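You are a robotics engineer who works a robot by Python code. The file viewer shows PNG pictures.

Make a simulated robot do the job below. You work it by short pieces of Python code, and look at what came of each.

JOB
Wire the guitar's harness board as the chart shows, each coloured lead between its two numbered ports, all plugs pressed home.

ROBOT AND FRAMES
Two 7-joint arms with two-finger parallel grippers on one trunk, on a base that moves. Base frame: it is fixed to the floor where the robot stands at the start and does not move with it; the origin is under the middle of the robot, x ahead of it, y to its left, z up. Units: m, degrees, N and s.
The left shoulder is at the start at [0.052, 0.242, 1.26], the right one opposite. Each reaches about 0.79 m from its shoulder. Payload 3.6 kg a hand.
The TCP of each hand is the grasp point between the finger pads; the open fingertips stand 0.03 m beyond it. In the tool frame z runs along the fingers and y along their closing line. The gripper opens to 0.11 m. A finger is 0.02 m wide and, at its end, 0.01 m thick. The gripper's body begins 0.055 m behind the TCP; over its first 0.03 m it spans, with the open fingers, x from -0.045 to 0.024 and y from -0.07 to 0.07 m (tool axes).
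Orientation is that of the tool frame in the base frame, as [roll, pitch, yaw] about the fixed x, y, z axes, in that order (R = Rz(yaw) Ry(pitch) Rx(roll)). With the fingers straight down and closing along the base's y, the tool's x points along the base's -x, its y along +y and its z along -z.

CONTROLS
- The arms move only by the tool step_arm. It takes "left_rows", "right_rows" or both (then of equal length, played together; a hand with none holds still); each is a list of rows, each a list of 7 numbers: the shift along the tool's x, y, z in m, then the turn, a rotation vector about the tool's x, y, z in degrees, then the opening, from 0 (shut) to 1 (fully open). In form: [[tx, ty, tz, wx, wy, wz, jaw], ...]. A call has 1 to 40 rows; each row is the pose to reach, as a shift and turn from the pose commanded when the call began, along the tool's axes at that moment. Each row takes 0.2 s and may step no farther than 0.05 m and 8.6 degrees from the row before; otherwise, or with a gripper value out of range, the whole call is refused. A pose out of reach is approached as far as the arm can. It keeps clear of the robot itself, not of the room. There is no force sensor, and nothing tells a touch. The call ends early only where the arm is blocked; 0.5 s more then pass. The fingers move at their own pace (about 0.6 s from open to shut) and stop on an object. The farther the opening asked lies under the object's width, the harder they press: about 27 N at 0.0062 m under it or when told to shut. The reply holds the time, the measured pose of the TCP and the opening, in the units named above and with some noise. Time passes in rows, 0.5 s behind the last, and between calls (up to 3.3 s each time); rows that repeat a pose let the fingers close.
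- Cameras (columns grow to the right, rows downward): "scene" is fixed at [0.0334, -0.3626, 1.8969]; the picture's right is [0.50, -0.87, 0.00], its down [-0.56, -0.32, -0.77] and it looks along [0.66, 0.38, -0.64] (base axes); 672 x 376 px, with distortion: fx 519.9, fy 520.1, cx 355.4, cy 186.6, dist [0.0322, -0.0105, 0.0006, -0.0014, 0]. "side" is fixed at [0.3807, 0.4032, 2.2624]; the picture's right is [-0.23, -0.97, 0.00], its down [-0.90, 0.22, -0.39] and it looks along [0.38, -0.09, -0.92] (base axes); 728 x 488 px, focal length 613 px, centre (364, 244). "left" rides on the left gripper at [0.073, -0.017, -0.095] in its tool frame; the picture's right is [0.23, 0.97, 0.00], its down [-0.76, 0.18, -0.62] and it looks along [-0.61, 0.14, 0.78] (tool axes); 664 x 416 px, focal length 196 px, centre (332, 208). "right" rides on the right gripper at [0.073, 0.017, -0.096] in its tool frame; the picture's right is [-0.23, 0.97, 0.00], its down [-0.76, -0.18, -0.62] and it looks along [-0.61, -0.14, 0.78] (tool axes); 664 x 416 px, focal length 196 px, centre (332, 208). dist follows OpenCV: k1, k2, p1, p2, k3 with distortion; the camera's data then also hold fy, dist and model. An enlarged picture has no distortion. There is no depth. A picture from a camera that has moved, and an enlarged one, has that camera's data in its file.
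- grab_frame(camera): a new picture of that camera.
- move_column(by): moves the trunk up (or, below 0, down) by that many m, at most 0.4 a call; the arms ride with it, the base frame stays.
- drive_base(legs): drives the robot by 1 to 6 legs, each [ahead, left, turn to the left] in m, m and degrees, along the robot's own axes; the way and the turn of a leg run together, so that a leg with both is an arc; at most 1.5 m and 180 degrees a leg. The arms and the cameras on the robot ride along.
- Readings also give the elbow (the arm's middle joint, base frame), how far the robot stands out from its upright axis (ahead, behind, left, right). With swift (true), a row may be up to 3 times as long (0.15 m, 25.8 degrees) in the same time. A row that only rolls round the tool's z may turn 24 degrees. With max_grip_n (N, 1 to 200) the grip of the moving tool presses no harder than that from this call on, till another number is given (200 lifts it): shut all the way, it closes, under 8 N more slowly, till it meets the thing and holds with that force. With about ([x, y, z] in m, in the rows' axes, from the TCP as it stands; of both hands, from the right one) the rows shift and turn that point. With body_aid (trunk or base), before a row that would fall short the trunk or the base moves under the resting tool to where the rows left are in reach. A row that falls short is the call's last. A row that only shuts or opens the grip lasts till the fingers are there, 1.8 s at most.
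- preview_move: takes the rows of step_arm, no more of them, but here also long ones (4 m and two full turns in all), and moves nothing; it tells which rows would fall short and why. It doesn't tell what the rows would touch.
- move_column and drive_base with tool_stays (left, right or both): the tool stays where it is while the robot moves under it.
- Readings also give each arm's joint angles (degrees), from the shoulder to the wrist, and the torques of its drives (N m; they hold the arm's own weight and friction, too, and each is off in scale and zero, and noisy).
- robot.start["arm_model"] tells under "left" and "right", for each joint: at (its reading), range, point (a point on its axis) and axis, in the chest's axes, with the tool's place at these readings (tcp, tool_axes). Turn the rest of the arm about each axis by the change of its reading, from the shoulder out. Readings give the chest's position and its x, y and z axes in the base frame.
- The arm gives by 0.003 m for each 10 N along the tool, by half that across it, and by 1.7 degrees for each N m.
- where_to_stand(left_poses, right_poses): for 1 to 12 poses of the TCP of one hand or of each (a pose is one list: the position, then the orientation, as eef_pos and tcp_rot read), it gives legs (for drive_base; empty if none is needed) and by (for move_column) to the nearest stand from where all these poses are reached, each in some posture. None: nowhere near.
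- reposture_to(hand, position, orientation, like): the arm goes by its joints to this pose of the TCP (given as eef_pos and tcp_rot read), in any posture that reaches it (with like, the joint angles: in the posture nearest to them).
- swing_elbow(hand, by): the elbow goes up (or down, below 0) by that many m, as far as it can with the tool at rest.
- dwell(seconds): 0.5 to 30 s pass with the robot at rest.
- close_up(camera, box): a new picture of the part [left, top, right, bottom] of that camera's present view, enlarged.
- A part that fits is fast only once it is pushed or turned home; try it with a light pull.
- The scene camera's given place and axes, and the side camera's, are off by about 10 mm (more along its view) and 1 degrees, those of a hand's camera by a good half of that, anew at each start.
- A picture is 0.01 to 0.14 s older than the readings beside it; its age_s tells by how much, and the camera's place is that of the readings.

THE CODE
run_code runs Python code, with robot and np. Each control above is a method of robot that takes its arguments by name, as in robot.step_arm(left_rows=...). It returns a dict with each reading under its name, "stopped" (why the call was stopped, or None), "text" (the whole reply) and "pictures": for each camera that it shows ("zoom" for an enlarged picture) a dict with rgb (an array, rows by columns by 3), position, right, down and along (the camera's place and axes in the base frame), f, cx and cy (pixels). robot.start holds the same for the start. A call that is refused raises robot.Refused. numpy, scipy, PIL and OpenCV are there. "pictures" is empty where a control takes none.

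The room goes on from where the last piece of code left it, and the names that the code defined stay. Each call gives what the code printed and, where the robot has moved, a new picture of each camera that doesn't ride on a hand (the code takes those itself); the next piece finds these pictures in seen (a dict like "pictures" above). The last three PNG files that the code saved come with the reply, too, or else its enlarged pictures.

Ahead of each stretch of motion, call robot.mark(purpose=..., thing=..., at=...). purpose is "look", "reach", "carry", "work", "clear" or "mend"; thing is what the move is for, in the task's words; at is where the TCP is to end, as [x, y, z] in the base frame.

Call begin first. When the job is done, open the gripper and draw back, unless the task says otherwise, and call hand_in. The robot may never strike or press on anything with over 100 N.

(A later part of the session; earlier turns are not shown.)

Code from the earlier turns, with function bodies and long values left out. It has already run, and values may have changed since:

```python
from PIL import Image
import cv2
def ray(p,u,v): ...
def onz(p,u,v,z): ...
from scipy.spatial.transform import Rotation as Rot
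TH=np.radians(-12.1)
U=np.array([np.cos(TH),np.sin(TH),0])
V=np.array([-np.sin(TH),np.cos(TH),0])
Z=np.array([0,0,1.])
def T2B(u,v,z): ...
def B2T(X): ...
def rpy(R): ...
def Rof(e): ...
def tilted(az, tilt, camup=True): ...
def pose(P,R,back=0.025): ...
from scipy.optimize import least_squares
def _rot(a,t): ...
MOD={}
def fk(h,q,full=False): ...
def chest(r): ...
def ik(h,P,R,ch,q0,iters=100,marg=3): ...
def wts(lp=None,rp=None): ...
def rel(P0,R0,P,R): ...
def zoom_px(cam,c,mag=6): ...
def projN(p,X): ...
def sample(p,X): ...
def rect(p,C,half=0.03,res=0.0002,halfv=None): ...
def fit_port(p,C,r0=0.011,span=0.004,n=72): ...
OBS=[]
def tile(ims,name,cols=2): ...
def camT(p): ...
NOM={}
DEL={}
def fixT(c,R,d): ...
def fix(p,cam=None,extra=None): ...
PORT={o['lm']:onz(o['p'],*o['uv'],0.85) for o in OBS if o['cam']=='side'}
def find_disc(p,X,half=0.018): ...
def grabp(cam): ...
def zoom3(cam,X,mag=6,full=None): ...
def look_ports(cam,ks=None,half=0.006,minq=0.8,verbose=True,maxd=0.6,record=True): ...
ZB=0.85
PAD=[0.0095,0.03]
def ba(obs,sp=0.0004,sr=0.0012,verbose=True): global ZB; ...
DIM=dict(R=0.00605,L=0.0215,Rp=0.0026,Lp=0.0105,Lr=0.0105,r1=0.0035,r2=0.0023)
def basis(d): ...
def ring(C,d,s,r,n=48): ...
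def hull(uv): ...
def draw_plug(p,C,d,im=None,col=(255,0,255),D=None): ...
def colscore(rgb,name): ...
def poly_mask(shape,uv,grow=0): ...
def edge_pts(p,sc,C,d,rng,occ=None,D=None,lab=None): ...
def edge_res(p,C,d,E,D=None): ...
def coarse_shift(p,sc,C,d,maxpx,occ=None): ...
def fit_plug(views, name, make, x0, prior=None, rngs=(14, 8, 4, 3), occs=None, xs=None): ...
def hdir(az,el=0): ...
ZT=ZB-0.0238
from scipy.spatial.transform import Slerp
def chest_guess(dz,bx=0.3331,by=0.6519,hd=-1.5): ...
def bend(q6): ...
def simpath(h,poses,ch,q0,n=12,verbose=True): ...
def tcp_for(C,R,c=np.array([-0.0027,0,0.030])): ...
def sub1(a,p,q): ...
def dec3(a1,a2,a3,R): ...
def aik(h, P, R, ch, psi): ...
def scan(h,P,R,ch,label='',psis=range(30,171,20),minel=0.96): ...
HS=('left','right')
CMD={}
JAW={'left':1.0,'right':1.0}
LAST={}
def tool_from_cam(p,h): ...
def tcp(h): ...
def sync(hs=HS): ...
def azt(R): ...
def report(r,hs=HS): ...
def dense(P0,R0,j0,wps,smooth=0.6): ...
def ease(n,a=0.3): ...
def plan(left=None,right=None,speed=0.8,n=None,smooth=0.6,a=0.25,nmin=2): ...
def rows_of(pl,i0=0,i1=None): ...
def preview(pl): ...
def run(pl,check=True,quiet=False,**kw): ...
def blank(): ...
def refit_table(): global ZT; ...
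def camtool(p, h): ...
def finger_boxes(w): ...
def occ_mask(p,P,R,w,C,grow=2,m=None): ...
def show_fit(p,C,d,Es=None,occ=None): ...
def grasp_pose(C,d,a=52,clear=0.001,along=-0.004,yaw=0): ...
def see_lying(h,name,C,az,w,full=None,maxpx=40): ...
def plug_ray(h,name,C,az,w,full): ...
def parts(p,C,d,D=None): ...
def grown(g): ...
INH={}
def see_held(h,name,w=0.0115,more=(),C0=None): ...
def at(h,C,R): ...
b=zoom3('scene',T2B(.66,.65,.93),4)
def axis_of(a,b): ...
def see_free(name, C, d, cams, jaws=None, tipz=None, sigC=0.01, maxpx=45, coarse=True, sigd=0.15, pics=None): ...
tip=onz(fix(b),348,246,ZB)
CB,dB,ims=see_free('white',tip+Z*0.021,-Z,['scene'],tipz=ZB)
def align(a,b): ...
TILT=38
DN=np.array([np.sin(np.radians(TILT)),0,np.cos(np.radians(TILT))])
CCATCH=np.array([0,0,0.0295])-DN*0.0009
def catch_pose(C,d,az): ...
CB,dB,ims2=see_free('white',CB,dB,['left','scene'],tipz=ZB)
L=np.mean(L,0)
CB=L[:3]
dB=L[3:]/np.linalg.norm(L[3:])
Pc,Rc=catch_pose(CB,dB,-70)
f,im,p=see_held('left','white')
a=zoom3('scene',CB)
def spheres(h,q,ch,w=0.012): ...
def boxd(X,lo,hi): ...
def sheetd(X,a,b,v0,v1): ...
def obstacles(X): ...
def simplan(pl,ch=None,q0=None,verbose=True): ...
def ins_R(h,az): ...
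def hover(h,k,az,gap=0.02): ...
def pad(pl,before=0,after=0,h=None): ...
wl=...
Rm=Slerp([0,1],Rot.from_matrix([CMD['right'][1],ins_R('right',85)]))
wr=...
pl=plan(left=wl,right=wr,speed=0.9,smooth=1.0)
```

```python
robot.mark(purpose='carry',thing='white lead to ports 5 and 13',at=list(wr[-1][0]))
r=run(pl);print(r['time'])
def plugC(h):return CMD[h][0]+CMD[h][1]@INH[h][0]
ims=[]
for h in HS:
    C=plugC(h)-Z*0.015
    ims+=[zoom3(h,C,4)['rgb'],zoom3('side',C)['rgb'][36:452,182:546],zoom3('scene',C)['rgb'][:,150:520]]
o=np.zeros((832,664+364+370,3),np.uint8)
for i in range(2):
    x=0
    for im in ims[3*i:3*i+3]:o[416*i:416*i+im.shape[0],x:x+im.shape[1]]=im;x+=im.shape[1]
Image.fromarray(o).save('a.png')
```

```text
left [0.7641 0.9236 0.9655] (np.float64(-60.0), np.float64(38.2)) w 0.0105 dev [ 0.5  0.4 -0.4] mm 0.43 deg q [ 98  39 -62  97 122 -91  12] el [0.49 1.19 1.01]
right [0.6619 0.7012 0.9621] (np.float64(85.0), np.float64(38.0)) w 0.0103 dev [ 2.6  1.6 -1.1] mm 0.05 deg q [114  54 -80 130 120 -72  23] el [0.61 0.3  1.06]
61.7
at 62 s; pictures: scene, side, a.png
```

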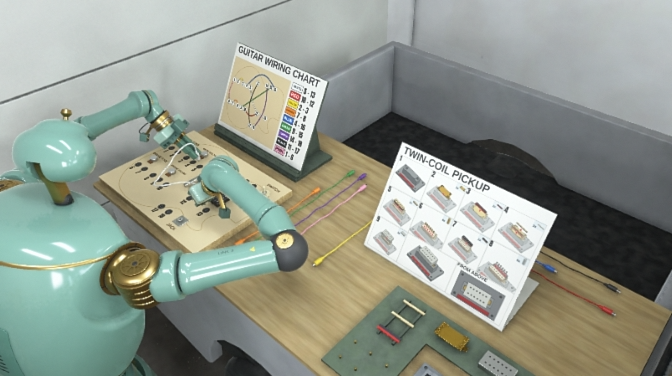

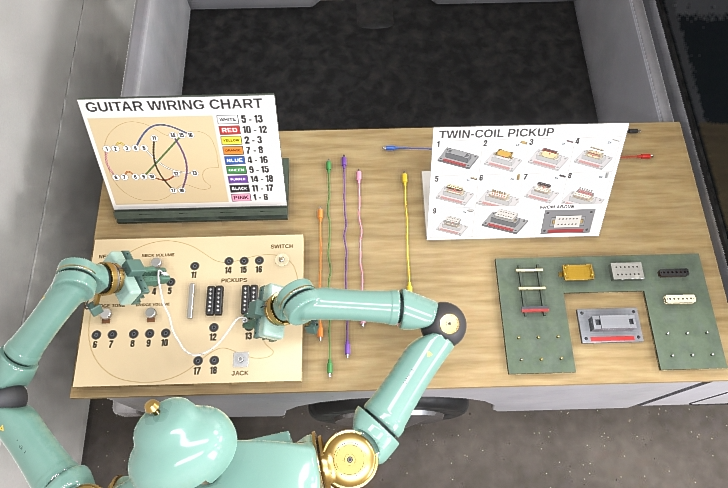

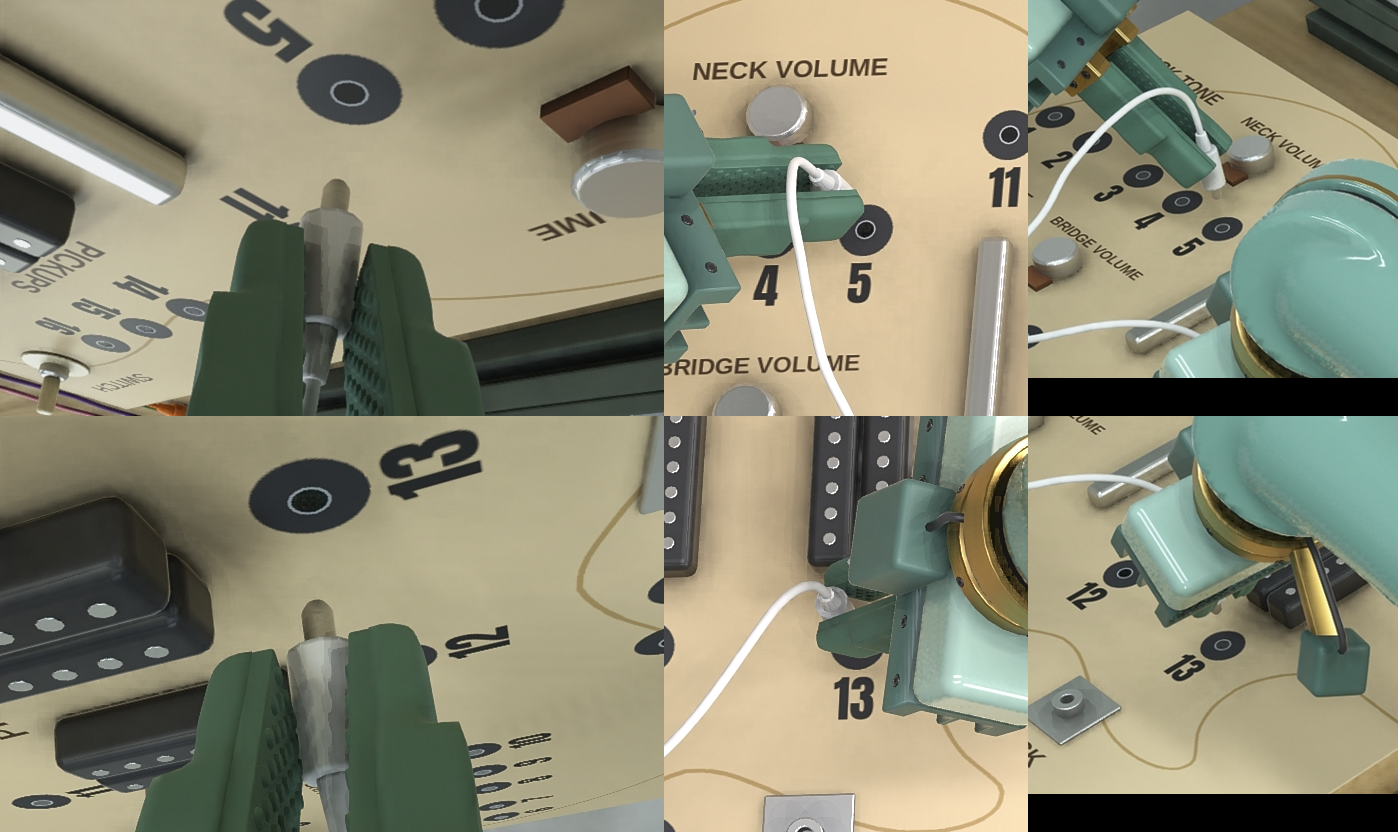

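```python
def labof(p,s=1.0):
    L=cv2.cvtColor(cv2.GaussianBlur(p['rgb'].astype(np.float32)/255,(0,0),s),cv2.COLOR_RGB2Lab)*np.float32([1,1.5,1.5])
    return cv2.Sobel(L,cv2.CV_32F,1,0,ksize=3)/8,cv2.Sobel(L,cv2.CV_32F,0,1,ksize=3)/8
def sd_poly(H_,x):
    e=np.roll(H_,-1,0)-H_;l=np.linalg.norm(e,axis=1);k=l>1e-3;n=np.c_[e[k,1],-e[k,0]]/l[k,None];n*=np.sign(((H_[k]-H_.mean(0))*n).sum(1))[:,None]
    return (x@n.T-(H_[k]*n).sum(1)).max(1)
def contour(p,C,d,D=None,occ=None,pin=True):
    Hs=[hull(x) for x in parts(p,C,d,D)];I=[];Q=[];NN=[];D=D or DIM;cab=projN(p,C-d*(D['L']/2+D['Lr']));sc=p['f']/((C-p['position'])@p['along'])
    for i,(H_,n) in enumerate(zip(Hs,(90,40,36))):
        if i==1 and not pin:continue
        H2=np.vstack([H_,H_[:1]]);cl=np.r_[0,np.cumsum(np.linalg.norm(np.diff(H2,axis=0),axis=1))];t=(np.arange(n)+.5)/n*cl[-1];q=np.c_[np.interp(t,cl,H2[:,0]),np.interp(t,cl,H2[:,1])]
        j=np.searchsorted(cl,t)-1;e=H2[j+1]-H2[j];N=np.c_[e[:,1],-e[:,0]]/np.linalg.norm(e,axis=1)[:,None];N*=np.sign(((q-H_.mean(0))*N).sum(1))[:,None]
        k=np.ones(n,bool)
        for j in range(3):
            if j!=i:k&=sd_poly(Hs[j],q)>2
        if i==2:k&=np.linalg.norm(q-cab,axis=1)>sc*0.003
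        Hh,Ww=p['rgb'].shape[:2];k&=(q[:,0]>3)&(q[:,0]<Ww-3)&(q[:,1]>3)&(q[:,1]<Hh-3)
        if occ is not None:k&=~occ[np.clip(q[:,1].astype(int),0,Hh-1),np.clip(q[:,0].astype(int),0,Ww-1)]
        I+=[i]*int(k.sum());Q.append(q[k]);NN.append(N[k])
    return np.array(I,int),np.vstack(Q),np.vstack(NN)
def gdir(G,X,N):
    sh=X.shape[:-1];mx=(X[...,0]-.5).astype(np.float32).reshape(sh[0],-1);my=(X[...,1]-.5).astype(np.float32).reshape(sh[0],-1)
    gx=cv2.remap(G[0],mx,my,cv2.INTER_LINEAR).reshape(*sh,3);gy=cv2.remap(G[1],mx,my,cv2.INTER_LINEAR).reshape(*sh,3)
    gn=np.linalg.norm(gx*N[...,0:1]+gy*N[...,1:2],axis=-1);gt=np.linalg.norm(-gx*N[...,1:2]+gy*N[...,0:1],axis=-1);return np.maximum(gn-0.8*gt,0)
def cscore(p,G,C,d,occ):
    I,Q,N=contour(p,C,d,None,occ)
    if len(I)==0:return 0
    g=gdir(G,Q,N);return float(np.sum(g/(g+1.0)))/(len(I)+15)
def edges2(p,G,C,d,D,occ,rg,pin=True):
    I,Q,N=contour(p,C,d,D,occ,pin)
    if len(I)==0:return []
    ts=np.arange(-rg-1.5,rg+1.51,0.25);g=gdir(G,Q[:,None]+ts[None,:,None]*N[:,None],N[:,None]);w=g/(g+3)*np.exp(-0.5*(ts/(rg*.9))**2);E=[]
    pk=np.zeros_like(g,bool);pk[:,4:-4]=(g[:,4:-4]>=g[:,3:-5])&(g[:,4:-4]>=g[:,5:-3]);w=w*pk
    for i in range(len(I)):
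        j=int(np.argmax(w[i]))
        if w[i,j]<=0 or g[i,j]<0.7:continue
        k=g[i,j-4:j+5]**4;E.append((I[i],Q[i]+N[i]*(ts[j-4:j+5]@k/k.sum()),N[i]))
    return E
def eres(p,C,d,E,D):
    if not E:return np.zeros(0)
    Hs=[hull(x) for x in parts(p,C,d,D)];I=np.array([e[0] for e in E]);x=np.array([e[1] for e in E]);o=np.zeros(len(E))
    for i in range(3):
        if (I==i).any():o[I==i]=sd_poly(Hs[i],x[I==i])*(1,1,0.5)[i]
    return o
def icp(views,Gs,occs,mk,x0,prior,xs,rngs=(4,3,2),wts=None,pin=True):
    x=np.array(x0,float);wts=wts or [1]*len(views);xs=np.array(xs)
    for rg in rngs:
        C,d,D=mk(x);Es=[edges2(p,G,C,d,D,oc,rg,pin) for p,G,oc in zip(views,Gs,occs)];n=sum(map(len,Es));ww=np.concatenate([[w]*len(E) for w,E in zip(wts,Es)])
        def res(x):
            C,d,D=mk(x);return np.concatenate([eres(p,C,d,E,D) for p,E in zip(views,Es)]+[np.array(prior(x))])
        for it in range(4):
            r=res(x);h=xs*0.02;J=np.stack([(res(x+h[i]*np.eye(len(x))[i])-r)/h[i] for i in range(len(x))],1)
            w=np.ones(len(r));w[:n]=ww**2/(1+(r[:n]/max(0.6,rg/4))**2)
            Hm=J.T@(w[:,None]*J);x=x-np.linalg.solve(Hm,J.T@(w*r))
    r=res(x);return x,dict(n=[len(E) for E in Es],rms=float(np.median(np.abs(r[:n]))) if n else 99,Es=Es,sd=np.sqrt(np.diag(np.linalg.inv(Hm))))
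USED=set()
def locate(h,ks=None,verbose=True):
    # tool pose against the ports seen by this hand's camera
    n0=len(OBS);ks=ks or [k for k in PORT if k not in USED];look_ports(h,ks,verbose=False,minq=0.55,maxd=0.33,half=0.004);ob=OBS[n0:]
    p=grabp(h);c0,R0=fixT(*camT(p),DEL[h])
    def res(x):
        c,R=fixT(c0,R0,x);o=[x/([.0009]*3+[.0015]*3)]
        for b in ob:X=R.T@(PORT[b['lm']]-c);o.append((X[:2]/X[2]-b['xy'])/0.0005)
        return np.concatenate(o)
    s=least_squares(res,np.zeros(6),x_scale=1e-3,loss='soft_l1',f_scale=2.);c,R=fixT(c0,R0,s.x);cn,Rn=fixT(*NOM[h],DEL[h]);Rt=R@Rn.T;Pt=c-Rt@cn
    if verbose:print(h,'ports',[b['lm'] for b in ob],'corr',np.round(s.x[:3]*1000,2),np.round(np.degrees(s.x[3:]),2),'maxres',np.round(np.abs(s.fun[6:]).max(),1) if ob else None,'vs cmd',np.round(B2T(Pt-CMD[h][0])*1000,2))
    return Pt,Rt
def in_world(p,h,TP):
    c,R=fixT(*NOM[h],DEL[h]);c=TP[0]+TP[1]@c;R=TP[1]@R;q=dict(p);q.update(position=c,right=R[:,0],down=R[:,1],along=R[:,2]);return q
def crop(im,c,w,h,k=1):
    x=int(np.clip(c[0]-w/2/k,0,im.shape[1]-w/k));y=int(np.clip(c[1]-h/2/k,0,im.shape[0]-h/k));return cv2.resize(im[y:y+int(h/k),x:x+int(w/k)],(w,h))
def arm_mask(v,C,skip):
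    m=np.zeros(v['rgb'].shape[:2],np.uint8);dep=(C-v['position'])@v['along']
    for h in HS:
        X,rr,nm=spheres(h,LAST[h+'_joint angles'],chest(LAST))
        for x,r_,n in zip(X,rr,nm):
            if n=='finger' or h==v['cam']:continue
            x=T2B(*x);z=(x-v['position'])@v['along']
            if 0.06<z<dep:
                c=projN(v,x)
                if np.abs(c).max()<1e4:cv2.circle(m,(int(c[0]),int(c[1])),int(0.9*r_*v['f']/z),1,-1)
    return m>0
def held(h,TPS,cams=None,search=0.004,sa=10,sig=0.002):
    P,R=TPS[h];c0,d0=INH[h];C=P+R@c0;o='left' if h=='right' else 'right';views=[];occs=[]
    for cam in cams or [h,o,'side','scene']:
        if cam in HS:
            full=in_world(grabp(cam),cam,TPS[cam]);dep=(C-full['position'])@full['along'];uv=projN(full,C)
            if dep<0.04 or not(10<uv[0]<654 and 10<uv[1]<406):continue
            v=in_world(zoom_px(cam,uv),cam,TPS[cam])
        else:v=fix(zoom3(cam,C))
        m=arm_mask(v,C,h)
        for g in HS:m=occ_mask(v,*TPS[g],LAST[g+'_width']-(0.0003 if g==h else 0),C,grow=3,m=m)
        if cam==h or len(contour(v,C,R@d0,None,m)[0])>=20:views.append(v);occs.append(m)
    Gs=[labof(v) for v in views];cm=fixT(*NOM[h],DEL[h])[0];ra=(c0-cm)*[1,0,1];ra/=np.linalg.norm(ra);pe=np.array([ra[2],0,-ra[0]]);a0=np.arctan2(d0[0],d0[2])
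    def loc(x):return c0+pe*x[0]+ra*x[1]+np.array([0,x[3],0]),np.array([np.sin(a0+x[2]),0,np.cos(a0+x[2])])
    def mk(x):
        c,d=loc(x);return P+R@c,R@d,grown(x[4])
    x=np.zeros(5);G2=labof(views[0],2.0)
    if search:
        sc=[(cscore(views[0],G2,*mk([s,0,a,0,0])[:2],occs[0])-0.01*(a/0.17)**2,s,a) for s in np.arange(-search,search+1e-9,0.0003) for a in np.radians([-sa,0,sa])];_,x[0],x[2]=max(sc)
    pr=lambda x:[x[0]/0.004,x[1]/sig*2,x[2]/0.1*2,x[3]/0.0001,(x[4]-0.00005)/0.00001]
    xs=[1e-3,1e-3,.05,1e-3,1e-3]
    x,info=icp(views[:1],Gs[:1],occs[:1],mk,x,pr,xs,rngs=(6,4,3),wts=[0.5]);x1=x.copy()
    if len(views)>1:
        G2s=[labof(v,1.3) for v in views]
        sc=[(sum(cscore(v,G,*mk(x+[0,s,0,0,0])[:2],oc) for v,G,oc in zip(views[1:],G2s[1:],occs[1:]))-0.02*(s/0.003)**2,s) for s in np.arange(-0.003,0.0031,0.0004)];x[1]+=max(sc)[1]
        x,info=icp(views,Gs,occs,mk,x,pr,xs,rngs=(4,3,2),wts=[0.5]+[1]*(len(views)-1))
    c,d=loc(x);print(h,'held: own view',np.round(x1[:2]*1000,2),round(np.degrees(a0+x1[2]),1),'all',np.round(x[:2]*1000,2),round(np.degrees(a0+x[2]),1),'c',np.round(c*1000,1),[v['cam'] for v in views],info['n'],'rms',round(info['rms'],2),'sd',np.round(info['sd'][:2]*1000,2),round(np.degrees(info['sd'][2]),1))
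    ims=[]
    for v,E,oc in zip(views,info['Es'],occs):
        k=1 if v['cam']==h else 2;v2=dict(v,rgb=cv2.resize(v['rgb'],None,fx=k,fy=k,interpolation=cv2.INTER_CUBIC),f=v['f']*k,cx=v['cx']*k,cy=v['cy']*k)
        im=draw_plug(v2,*mk(x)[:2]);ims.append(crop(im,projN(v2,mk(x)[0]),260,400))
    while len(ims)<4:ims.append(np.zeros((400,260,3),np.uint8))
    return (c,d),ims
TPS={h:locate(h) for h in HS}
fl,i1=held('left',TPS);fr,i2=held('right',TPS);tile(i1+i2,'a.png',4)
```

```text
left ports [3, 4, 5, 12, 13, 14, 15, 18] corr [ 0.26  0.08 -0.19] [ 0.02 -0.07  0.06] maxres 0.6 vs cmd [ 0.5   0.62 -0.33]
right ports [10, 11, 13, 14, 15, 16, 17, 18] corr [ 0.44 -1.78 -1.39] [-0.08 -0.02  0.08] maxres 0.8 vs cmd [ 1.64  0.02 -2.31]
left held: own view [0.5  0.13] 34.0 all [0.45 1.17] 37.2 c [ 0.2  0.1 31.2] ['left', 'scene'] [66, 32] rms 0.36 sd [0.1  0.16] 0.8
right held: own view [-0.88 -0.26] 35.2 all [-0.7   0.95] 38.6 c [-4.3  0.  29.9] ['right', 'left', 'side'] [50, 111, 35] rms 0.62 sd [0.06 0.09] 0.7
at 62 s; pictures: a.png
```

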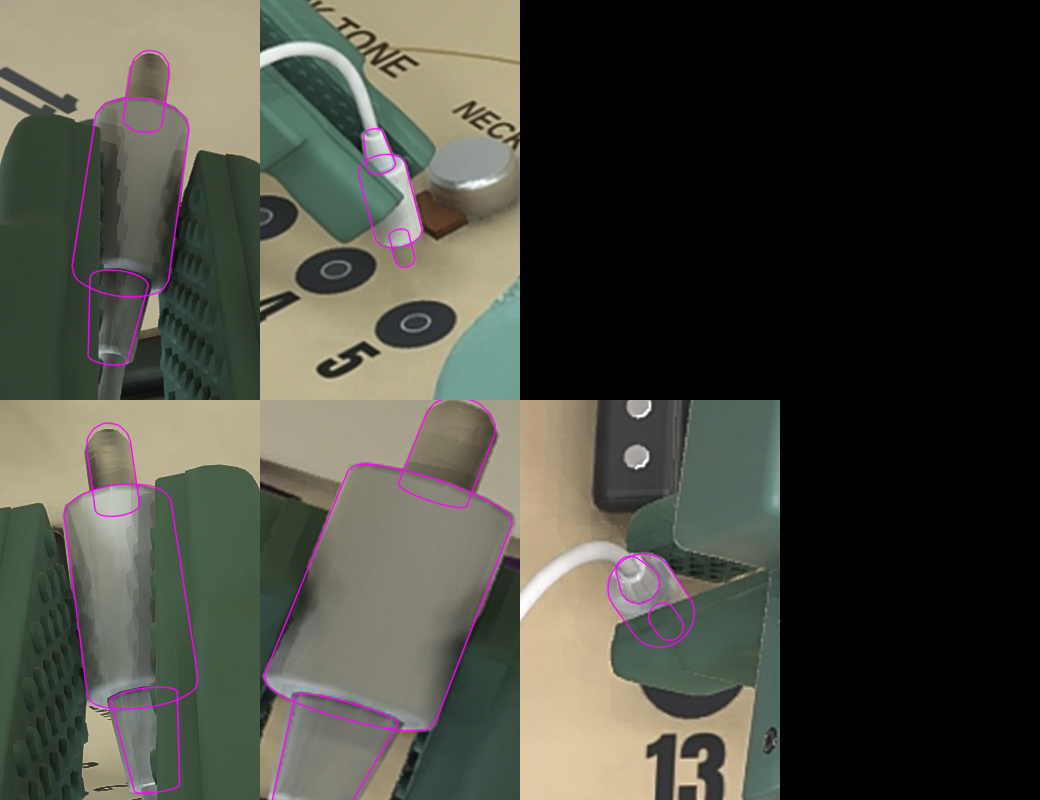

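```python
INH['left']=fl;INH['right']=fr
def vert_R(h,R):return align(R@INH[h][1],-Z)@R
for h in HS:CMD[h]=TPS[h]
TG={'left':5,'right':13}
def seat(h,depth):return at(h,PORT[TG[h]]+Z*(0.021-depth),RI[h])
RI={h:vert_R(h,CMD[h][1]) for h in HS}
robot.mark(purpose='work',thing='white lead: press plugs into ports 5 and 13',at=list(seat('right',0.010)[0]))
r=run(plan(left=[seat('left',-0.002)],right=[seat('right',-0.002)],n=4))
def tipview(h,TP,mag=6):
    P,R=TP;C=P+R@INH[h][0];d=R@INH[h][1];full=in_world(grabp(h),h,TP);v=in_world(zoom_px(h,projN(full,C+d*0.012),mag),h,TP);im=draw_plug(v,C,d)
    tip=C+d*0.021;print(h,'tip vs port',np.round(B2T(tip-PORT[TG[h]])*1000,2),'lean',np.round(np.degrees([d@U,d@V]),1));return im[:,120:544]
TPS={h:locate(h) for h in HS}
a=zoom3('side',T2B(.69,.85,.92),2.8)
tile([tipview(h,TPS[h]) for h in HS]+[a['rgb'][:,100:620]],'a.png',3)
```

```text
left [0.7643 0.9243 0.9486] (np.float64(-59.9), np.float64(36.9)) w 0.0105 dev [ 1.1  0.8 -0.4] mm 0.24 deg q [ 97  39 -62  97 120 -90  12] el [0.49 1.19 1.  ]
right [0.6587 0.7009 0.9454] (np.float64(84.9), np.float64(38.7)) w 0.0103 dev [-0.5  2.7  0.7] mm 0.15 deg q [111  54 -81 131 116 -69  22] el [0.61 0.3  1.05]
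left ports [2, 3, 4, 5, 12, 13, 14, 15] corr [-0.28 -0.09 -0.73] [-0.01  0.01 -0.01] maxres 0.7 vs cmd [ 0.43  1.17 -0.27]
right ports [11, 13, 14, 15, 16, 17, 18] corr [-1.28 -1.18 -0.82] [-0.02  0.11  0.09] maxres 0.5 vs cmd [ 0.12  1.38 -0.38]
left tip vs port [0.3  1.3  1.66] lean [-0.2  0.2]
right tip vs port [0.09 1.5  1.68] lean [-0.   0.2]
at 63 s; pictures: scene, side, a.png
```

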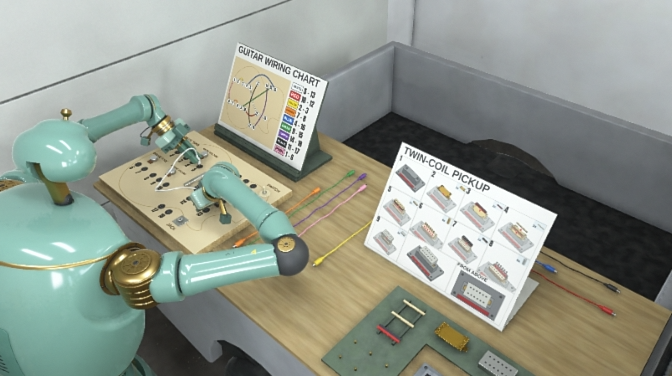

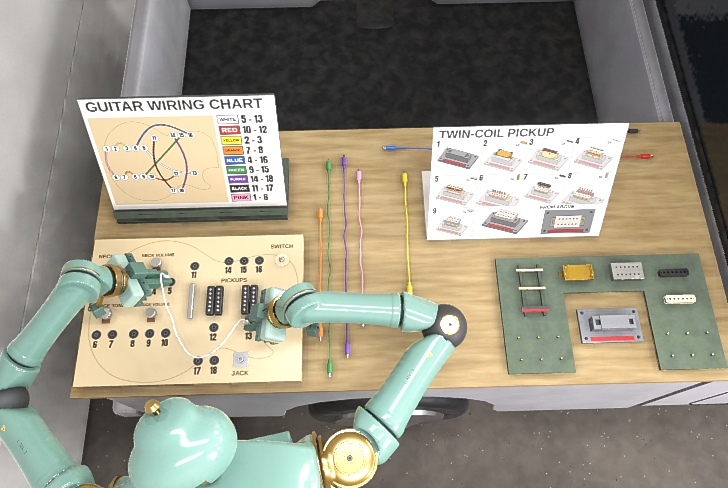

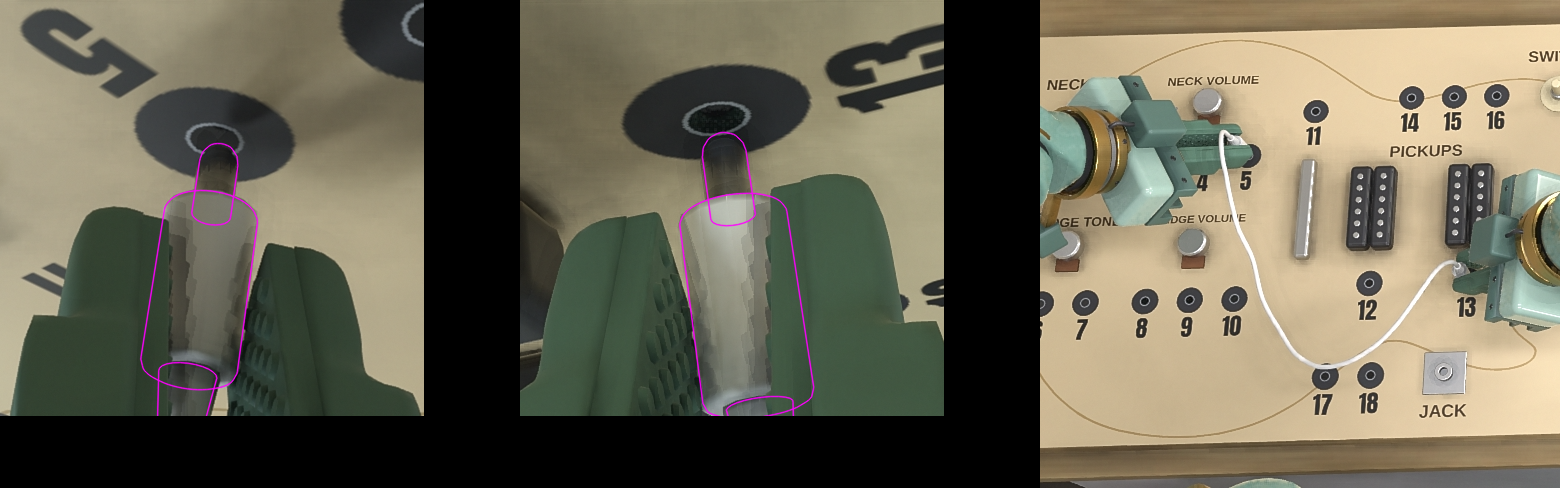

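```python
for h in HS:CMD[h]=TPS[h]
pl={h:[(*seat(h,-0.001),0.),(*seat(h,0.001),0.),(*seat(h,0.003),0.),(*seat(h,0.0045),0.)] for h in HS}
r=run(pl,check=False)
TPS={h:locate(h) for h in HS};print([r[h+'_joint torques'] for h in HS])
tile([tipview(h,TPS[h]) for h in HS],'a.png',3)
```

```text
left [0.7646 0.9223 0.9441] (np.float64(-59.5), np.float64(37.6)) w 0.0106 dev [ 1.4 -1.3  1.6] mm 0.47 deg q [ 96  39 -62  98 118 -89  11] el [0.49 1.19 1.  ]
right [0.6587 0.6987 0.9406] (np.float64(85.0), np.float64(38.9)) w 0.0103 dev [-0.5  0.5  2.4] mm 0.33 deg q [110  55 -81 131 115 -69  22] el [0.6  0.3  1.05]
left ports [2, 3, 4, 5, 12, 13, 14, 15] corr [-0.94 -0.2  -1.27] [ 0.04  0.05 -0.  ] maxres 0.6 vs cmd [-0.12 -0.81  1.72]
right ports [11, 13, 14, 15, 16, 17, 18] corr [-0.58 -0.71 -0.87] [-0.06 -0.07  0.11] maxres 0.5 vs cmd [-0.11 -0.66  1.88]
[[11.68, 0.74, 5.72, 1.39, 0.37, 0.14, -0.14], [9.07, 0.69, 5.58, -0.34, -0.12, 0.01, -0.01]]
left tip vs port [ 0.19 -0.98 -2.65] lean [ 0.3 -0.2]
right tip vs port [-0.09 -0.41 -2.49] lean [0.  0.3]
at 64 s; pictures: scene, side, a.png
```

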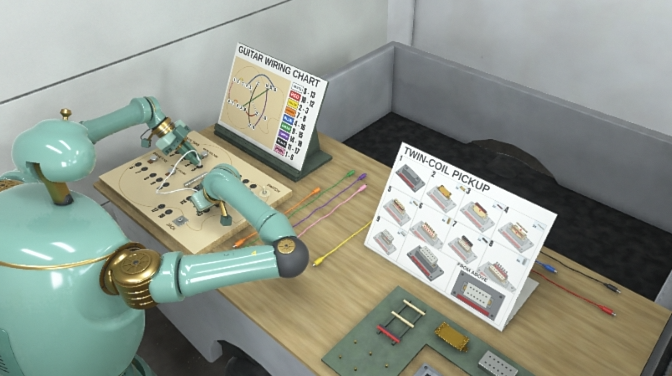

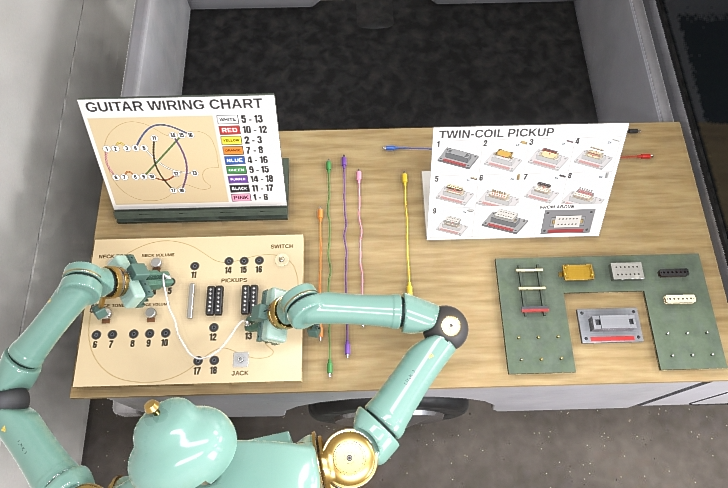

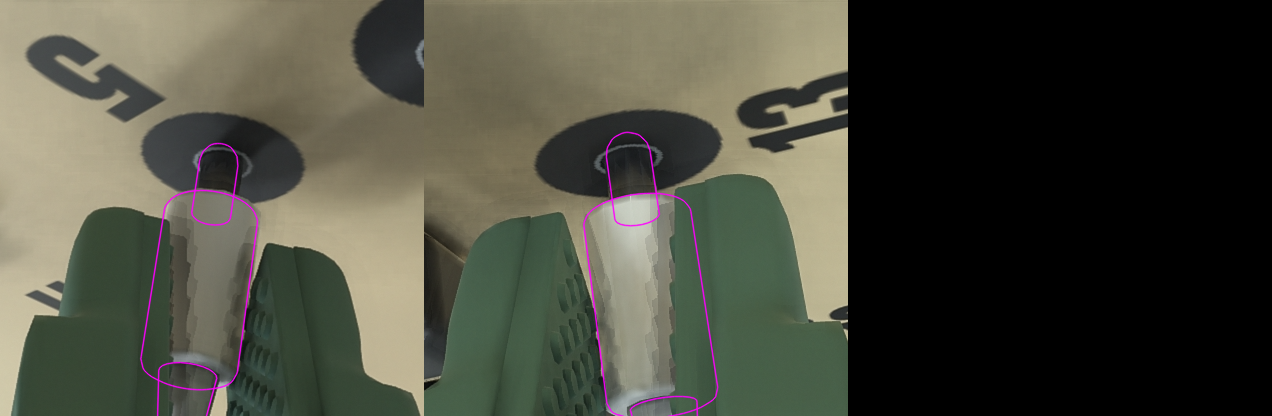

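```python
pl={h:[(*seat(h,x),0.) for x in(0.007,0.010,0.0125,0.014)] for h in HS}
r=run(pl,check=False)
TPS={h:locate(h) for h in HS};print([r[h+'_joint torques'] for h in HS])
a=zoom3('scene',PORT[5]+Z*.01)['rgb'];b=zoom3('scene',PORT[13]+Z*.01)['rgb']
tile([tipview(h,TPS[h]) for h in HS]+[crop(a,(336,189),300,378,2),crop(b,(336,189),300,378,2)],'a.png',4)
```

```text
left [0.7632 0.923  0.9383] (np.float64(-58.9), np.float64(38.1)) w 0.0106 dev [-0.  -0.5  5.3] mm 1.13 deg q [ 94  40 -62  98 117 -88  10] el [0.49 1.19 0.99]
right [0.6594 0.698  0.9337] (np.float64(84.9), np.float64(39.6)) w 0.0103 dev [ 0.2 -0.3  5. ] mm 1.01 deg q [108  56 -81 132 113 -67  21] el [0.6  0.3  1.04]
left ports [2, 3, 4, 5, 10, 12, 14, 15] corr [-0.28  0.04 -0.42] [ 0.02 -0.08 -0.08] maxres 1.5 vs cmd [-0.62 -0.5   5.41]
right ports [14, 15, 16, 17, 18] corr [-0.01 -1.46 -0.44] [0.   0.   0.09] maxres 0.3 vs cmd [-0.18 -0.95  3.7 ]
[[9.31, 1.56, 3.61, 1.77, 0.46, -0.91, -0.13], [7.22, 2.3, 2.6, -0.57, -0.29, -1.59, 0.0]]
left tip vs port [ 0.14 -0.94 -8.27] lean [ 0.9 -0.6]
right tip vs port [-0.13 -0.21 -9.9 ] lean [0.1 1. ]
at 65 s; pictures: scene, side, a.png
```

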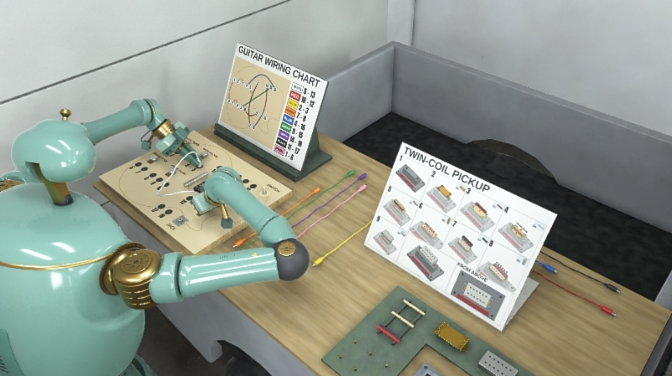

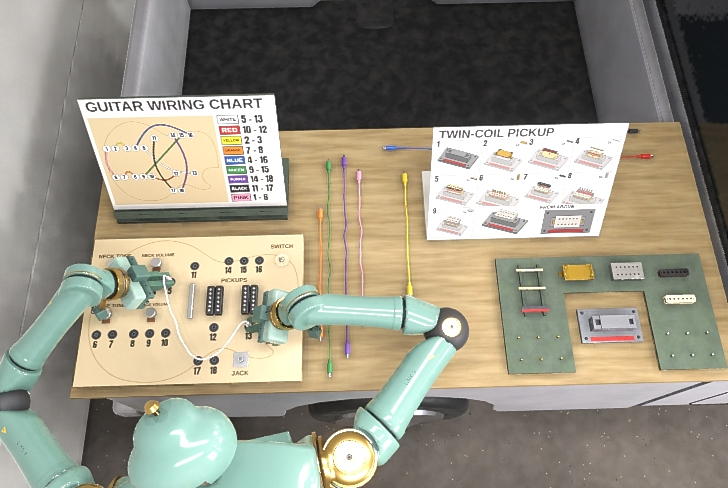

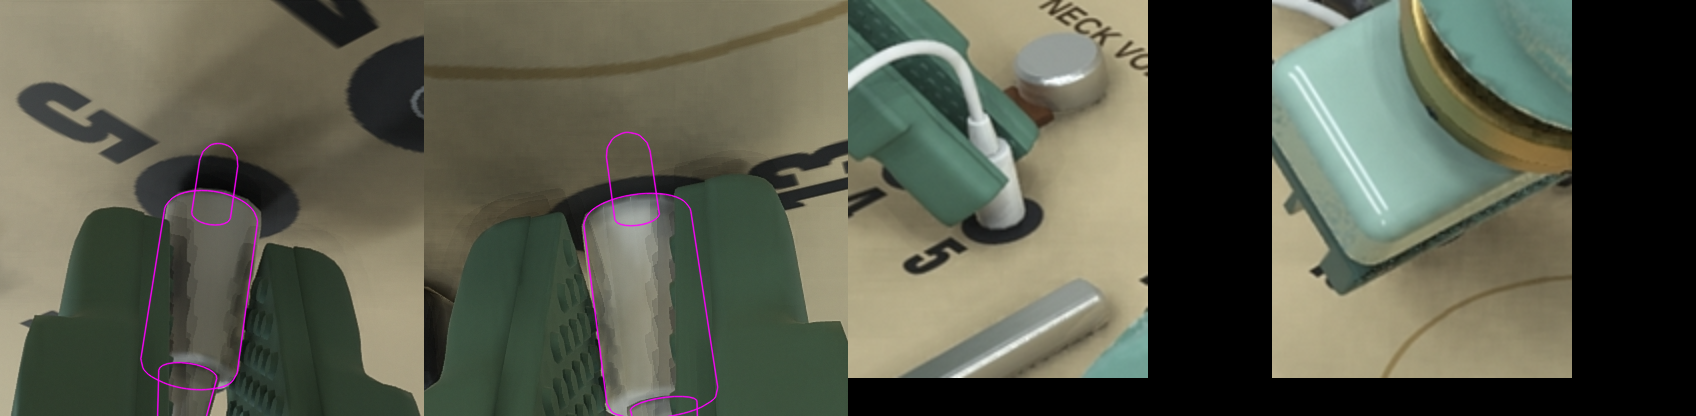

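```python
def seat(h,depth,off=np.zeros(3)):return at(h,PORT[TG[h]]+Z*(0.021-depth)+off,RI[h])
pl={'left':[(*seat('left',x,V*0.0007),0.) for x in(0.016,0.018)],'right':[(*seat('right',x),0.) for x in(0.015,0.0155)]}
r=run(pl,check=False)
TPS={h:locate(h) for h in HS};print([r[h+'_joint torques'] for h in HS])
a=zoom3('scene',PORT[5]+Z*.01)['rgb']
tile([tipview(h,TPS[h]) for h in HS]+[crop(a,(336,189),424,378,3)],'a.png',3)
```

```text
left [0.7643 0.9229 0.9358] (np.float64(-59.2), np.float64(38.4)) w 0.0106 dev [ 1.1 -1.4  6.8] mm 1.25 deg q [ 94  40 -62  98 117 -87  10] el [0.49 1.19 0.99]
right [0.6584 0.6983 0.9333] (np.float64(84.6), np.float64(39.6)) w 0.0103 dev [-0.8  0.1  6.1] mm 1.09 deg q [108  56 -81 132 113 -67  21] el [0.6  0.3  1.04]
left ports [2, 3, 4, 10, 12, 14, 15] corr [-1.01  0.48 -1.51] [ 0.05 -0.04  0.04] maxres 1.2 vs cmd [-0.55 -0.99  7.64]
right ports [14, 15, 16, 17, 18] corr [-0.77 -0.97 -0.68] [-0.01 -0.03  0.15] maxres 0.3 vs cmd [-0.36 -0.95  5.17]
[[7.01, 2.36, 2.07, 1.08, -0.08, -1.38, -0.16], [5.95, 1.59, 1.2, 0.66, 0.09, -1.44, 0.04]]
left tip vs port [ 0.2  -0.9  -9.98] lean [ 0.9 -0.8]
right tip vs port [-0.12 -0.19 -9.91] lean [0.3 1.1]
at 66 s; pictures: scene, side, a.png
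```

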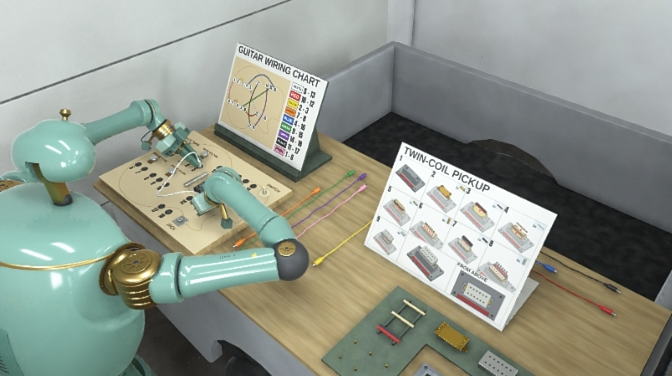

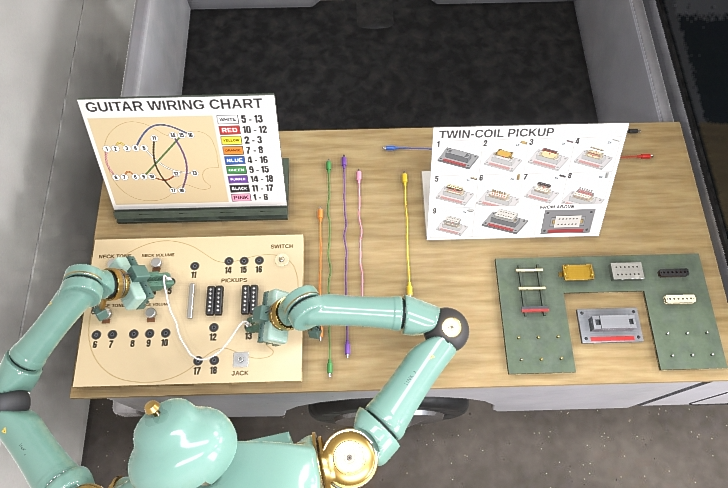

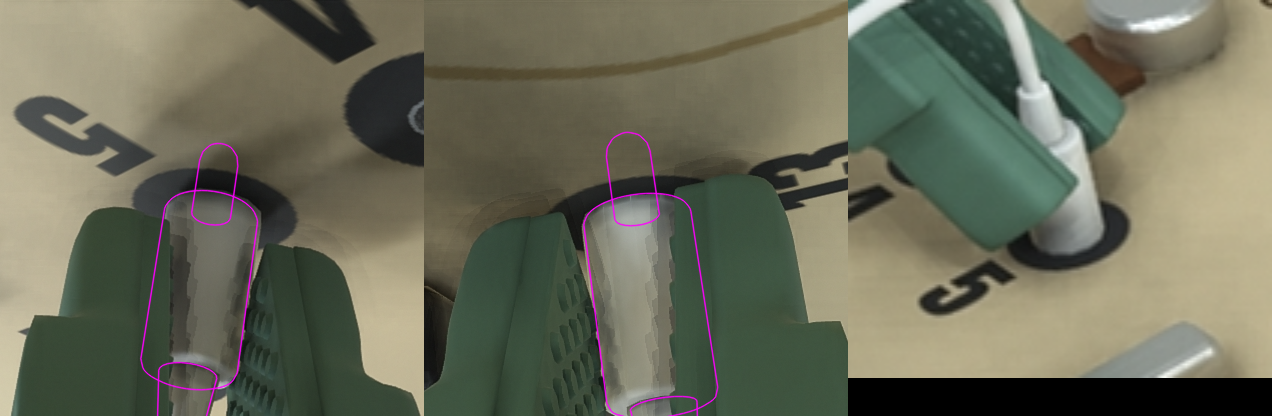

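```python
pl={'left':[(*seat('left',x,V*0.0002),0.) for x in(0.012,0.0072)],'right':[(*seat('right',x),0.) for x in(0.011,0.0062)]}
r=run(pl,check=False)
TPS={h:locate(h) for h in HS};print([r[h+'_joint torques'] for h in HS])
tile([tipview(h,TPS[h]) for h in HS],'a.png',3)
```

```text
left [0.7645 0.9217 0.937 ] (np.float64(-59.9), np.float64(37.2)) w 0.0106 dev [ 1.2 -2.  -2.8] mm 0.13 deg q [ 95  39 -62  98 118 -89  11] el [0.49 1.19 0.99]
right [0.6595 0.6979 0.9343] (np.float64(85.3), np.float64(38.4)) w 0.0103 dev [ 0.3 -0.4 -2.2] mm 0.31 deg q [109  55 -81 131 114 -69  22] el [0.61 0.3  1.05]
left ports [2, 3, 4, 10, 12, 14, 15] corr [ 0.16 -0.43 -1.55] [-0.03 -0.05 -0.03] maxres 1.4 vs cmd [ 0.22 -0.82 -2.79]
right ports [11, 14, 15, 16, 17, 18] corr [ 0.05 -1.12  0.26] [-0.06  0.03 -0.  ] maxres 0.7 vs cmd [ 0.08 -0.31 -3.22]
[[16.71, 0.58, 9.32, 1.09, 0.22, 0.9, -0.09], [13.02, 1.01, 9.87, -1.12, -0.17, 0.92, -0.06]]
left tip vs port [ 0.16 -0.72 -9.97] lean [-0.1 -0.1]
right tip vs port [-0.11 -0.37 -9.46] lean [-0.3 -0.1]
at 66 s; pictures: scene, side, a.png
```

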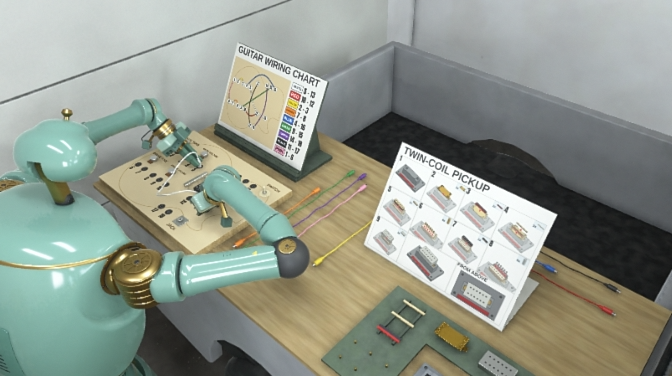

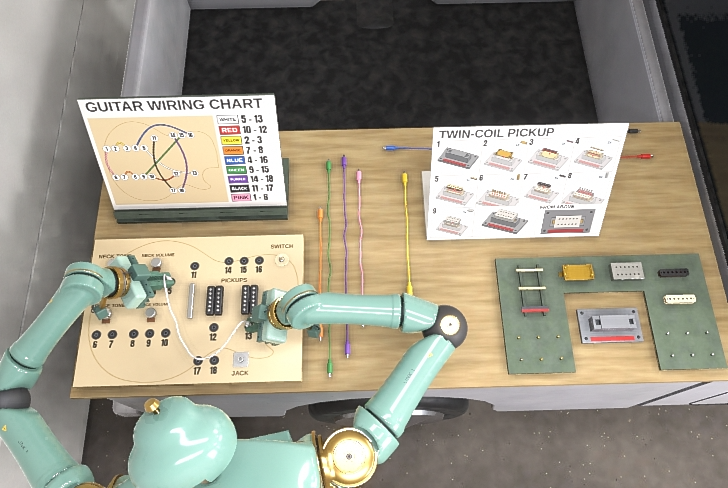

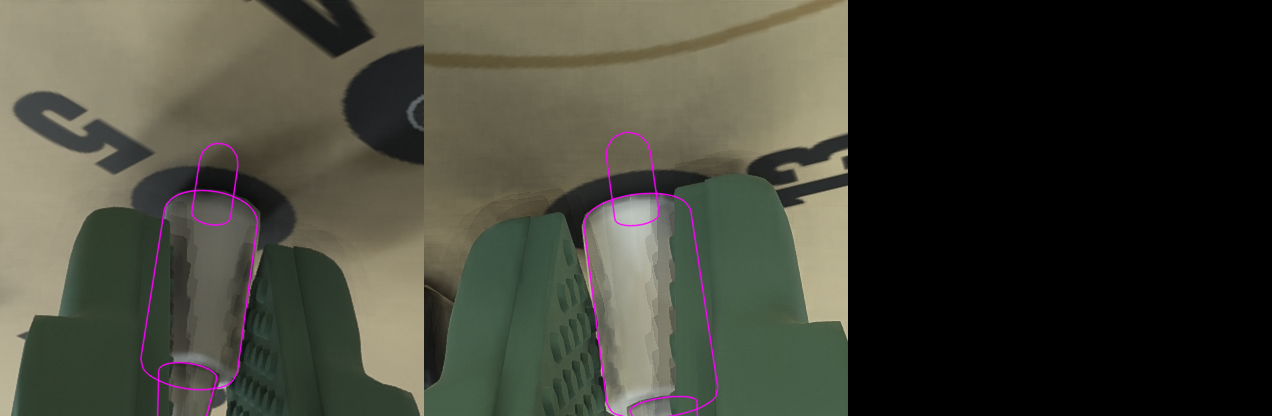

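```python
s=ba(OBS,sp=0.0008,sr=0.0015,verbose=True)
def rough(C,paz,a,yaw=0,roll=0,clear=0.001,along=-0.001,camup=True):
    # near-upright grasp; paz: azimuth of the pin; roll leans the hand toward the robot
    R=tilted(paz+yaw,a,camup);ax=hdir(np.radians(paz+yaw));R=_rot(ax,np.radians(roll)*np.sign(np.cross(ax,Z)@-U))@R
    tipc=C+hdir(np.radians(paz))*along;P=tipc-R@[0,0,PAD[1]]
    low=min((P+R@[x,y,PAD[1]])[2] for x in(-.0097,.0097) for y in(-.006,.006,-.017,.017));return P+Z*(ZT+clear-low),R
RED=T2B(1.089,-0.279,ZT+.006);BLK=T2B(1.165,-0.262,ZT+.006);BLU=T2B(1.1313,0.379,ZT+.006)
def wts2(P,R):
    r=robot.where_to_stand(right_poses=[list(P)+list(rpy(R))])
    if r['legs'] is None:return None
    x=np.array(LAST['robot x, y, heading'],float)
    for l in r['legs']:
        x[:2]+=_rot(Z,np.radians(x[2]))[:2,:2]@l[:2];x[2]+=l[2]
    return np.round(B2T(np.r_[x[:2],0])[:2],3),round(x[2]-np.degrees(TH)),r['by']
for n,C,paz in[('red',RED,-90),('black',BLK,-90),('blue',BLU,90)]:
    for a,yaw,roll in[(0,0,0),(15,0,0),(15,20,0),(15,20,8),(25,25,8)]:
        P,R=rough(C,paz,a,yaw*np.sign(-paz),roll);print(n,a,yaw,roll,'wrist',np.round(B2T(P-R[:,2]*.19),3),wts2(P,R))
a=zoom_px('side',(650,200),2);b=zoom_px('scene',(600,300),2.5);tile([a['rgb'],b['rgb']],'a.png')
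```

```text
side [ 3.22 -3.46 13.18] [-0.18  0.05  0.22] sd [2.01 2.68 2.24] rms 0.11
scene [-4.23 -5.34  1.34] [0.85 0.29 0.42] sd [1.87 1.2  2.42] rms 0.27
left [-3.15  7.85 -2.35] [-0.02  0.52 -0.14] sd [0.25 0.37 0.46] rms 0.15
right [ 2.66 -3.89 19.16] [-0.11  0.21 -0.24] sd [0.23 0.37 0.46] rms 0.19
ZB 0.90198 +- 0.00041 pad [0.0094 0.0288] p12 [0.6612 0.8002 0.902 ] [0.0003 0.0003]
  left3 [-0.49  0.91  0.14] [-0.023  0.024 -0.011] 8
  left6 [ 0.75 -0.3   0.07] [-0.001 -0.026  0.067] 8
  left7 [0.06 0.62 0.86] [-0.058  0.056 -0.004] 8
  left8 [0.3  0.41 0.28] [-0.002 -0.044  0.068] 8
  right11 [-1.08 -0.4  -0.13] [0.038 0.092 0.019] 7
  right13 [-0.34  0.06 -0.17] [-0.006 -0.1    0.03 ] 7
  right15 [ 0.07 -0.74  0.24] [0.032 0.012 0.015] 5
  right17 [-0.64 -0.27  0.01] [ 0.014 -0.033  0.067] 5
  right19 [ 0.17 -0.39  0.93] [-0.023  0.036 -0.08 ] 6
  right4 [ 0.28 -0.34 -0.1 ] [ 0.047  0.002 -0.057] 11
  right5 [0.22 0.26 0.11] [-0.01   0.023 -0.033] 1
  right9 [ 0.67 -1.01 -0.7 ] [-0.03  -0.042 -0.001] 8
red 0 0 0 wrist [ 1.089 -0.278  1.097] (array([ 0.267, -0.118]), 41, 0.0)
red 15 0 0 wrist [ 1.089 -0.221  1.092] (array([ 0.267, -0.118]), 41, 0.0)
red 15 20 0 wrist [ 1.07  -0.225  1.092] (array([ 0.267, -0.118]), 41, 0.0)
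red 15 20 8 wrist [ 1.042 -0.235  1.092] (array([ 0.267, -0.118]), 41, 0.0)
red 25 25 8 wrist [ 1.025 -0.206  1.081] (array([ 0.267, -0.118]), 41, 0.0)
black 0 0 0 wrist [ 1.165 -0.261  1.097] None
black 15 0 0 wrist [ 1.165 -0.204  1.092] None
black 15 20 0 wrist [ 1.146 -0.208  1.092] None
black 15 20 8 wrist [ 1.118 -0.218  1.092] None
black 25 25 8 wrist [ 1.101 -0.189  1.081] None
blue 0 0 0 wrist [1.131 0.378 1.097] None
blue 15 0 0 wrist [1.131 0.321 1.092] None
blue 15 20 0 wrist [1.112 0.325 1.092] None
blue 15 20 8 wrist [1.084 0.335 1.092] None
blue 25 25 8 wrist [1.067 0.306 1.081] None
at 66 s; pictures: scene, side, a.png
```

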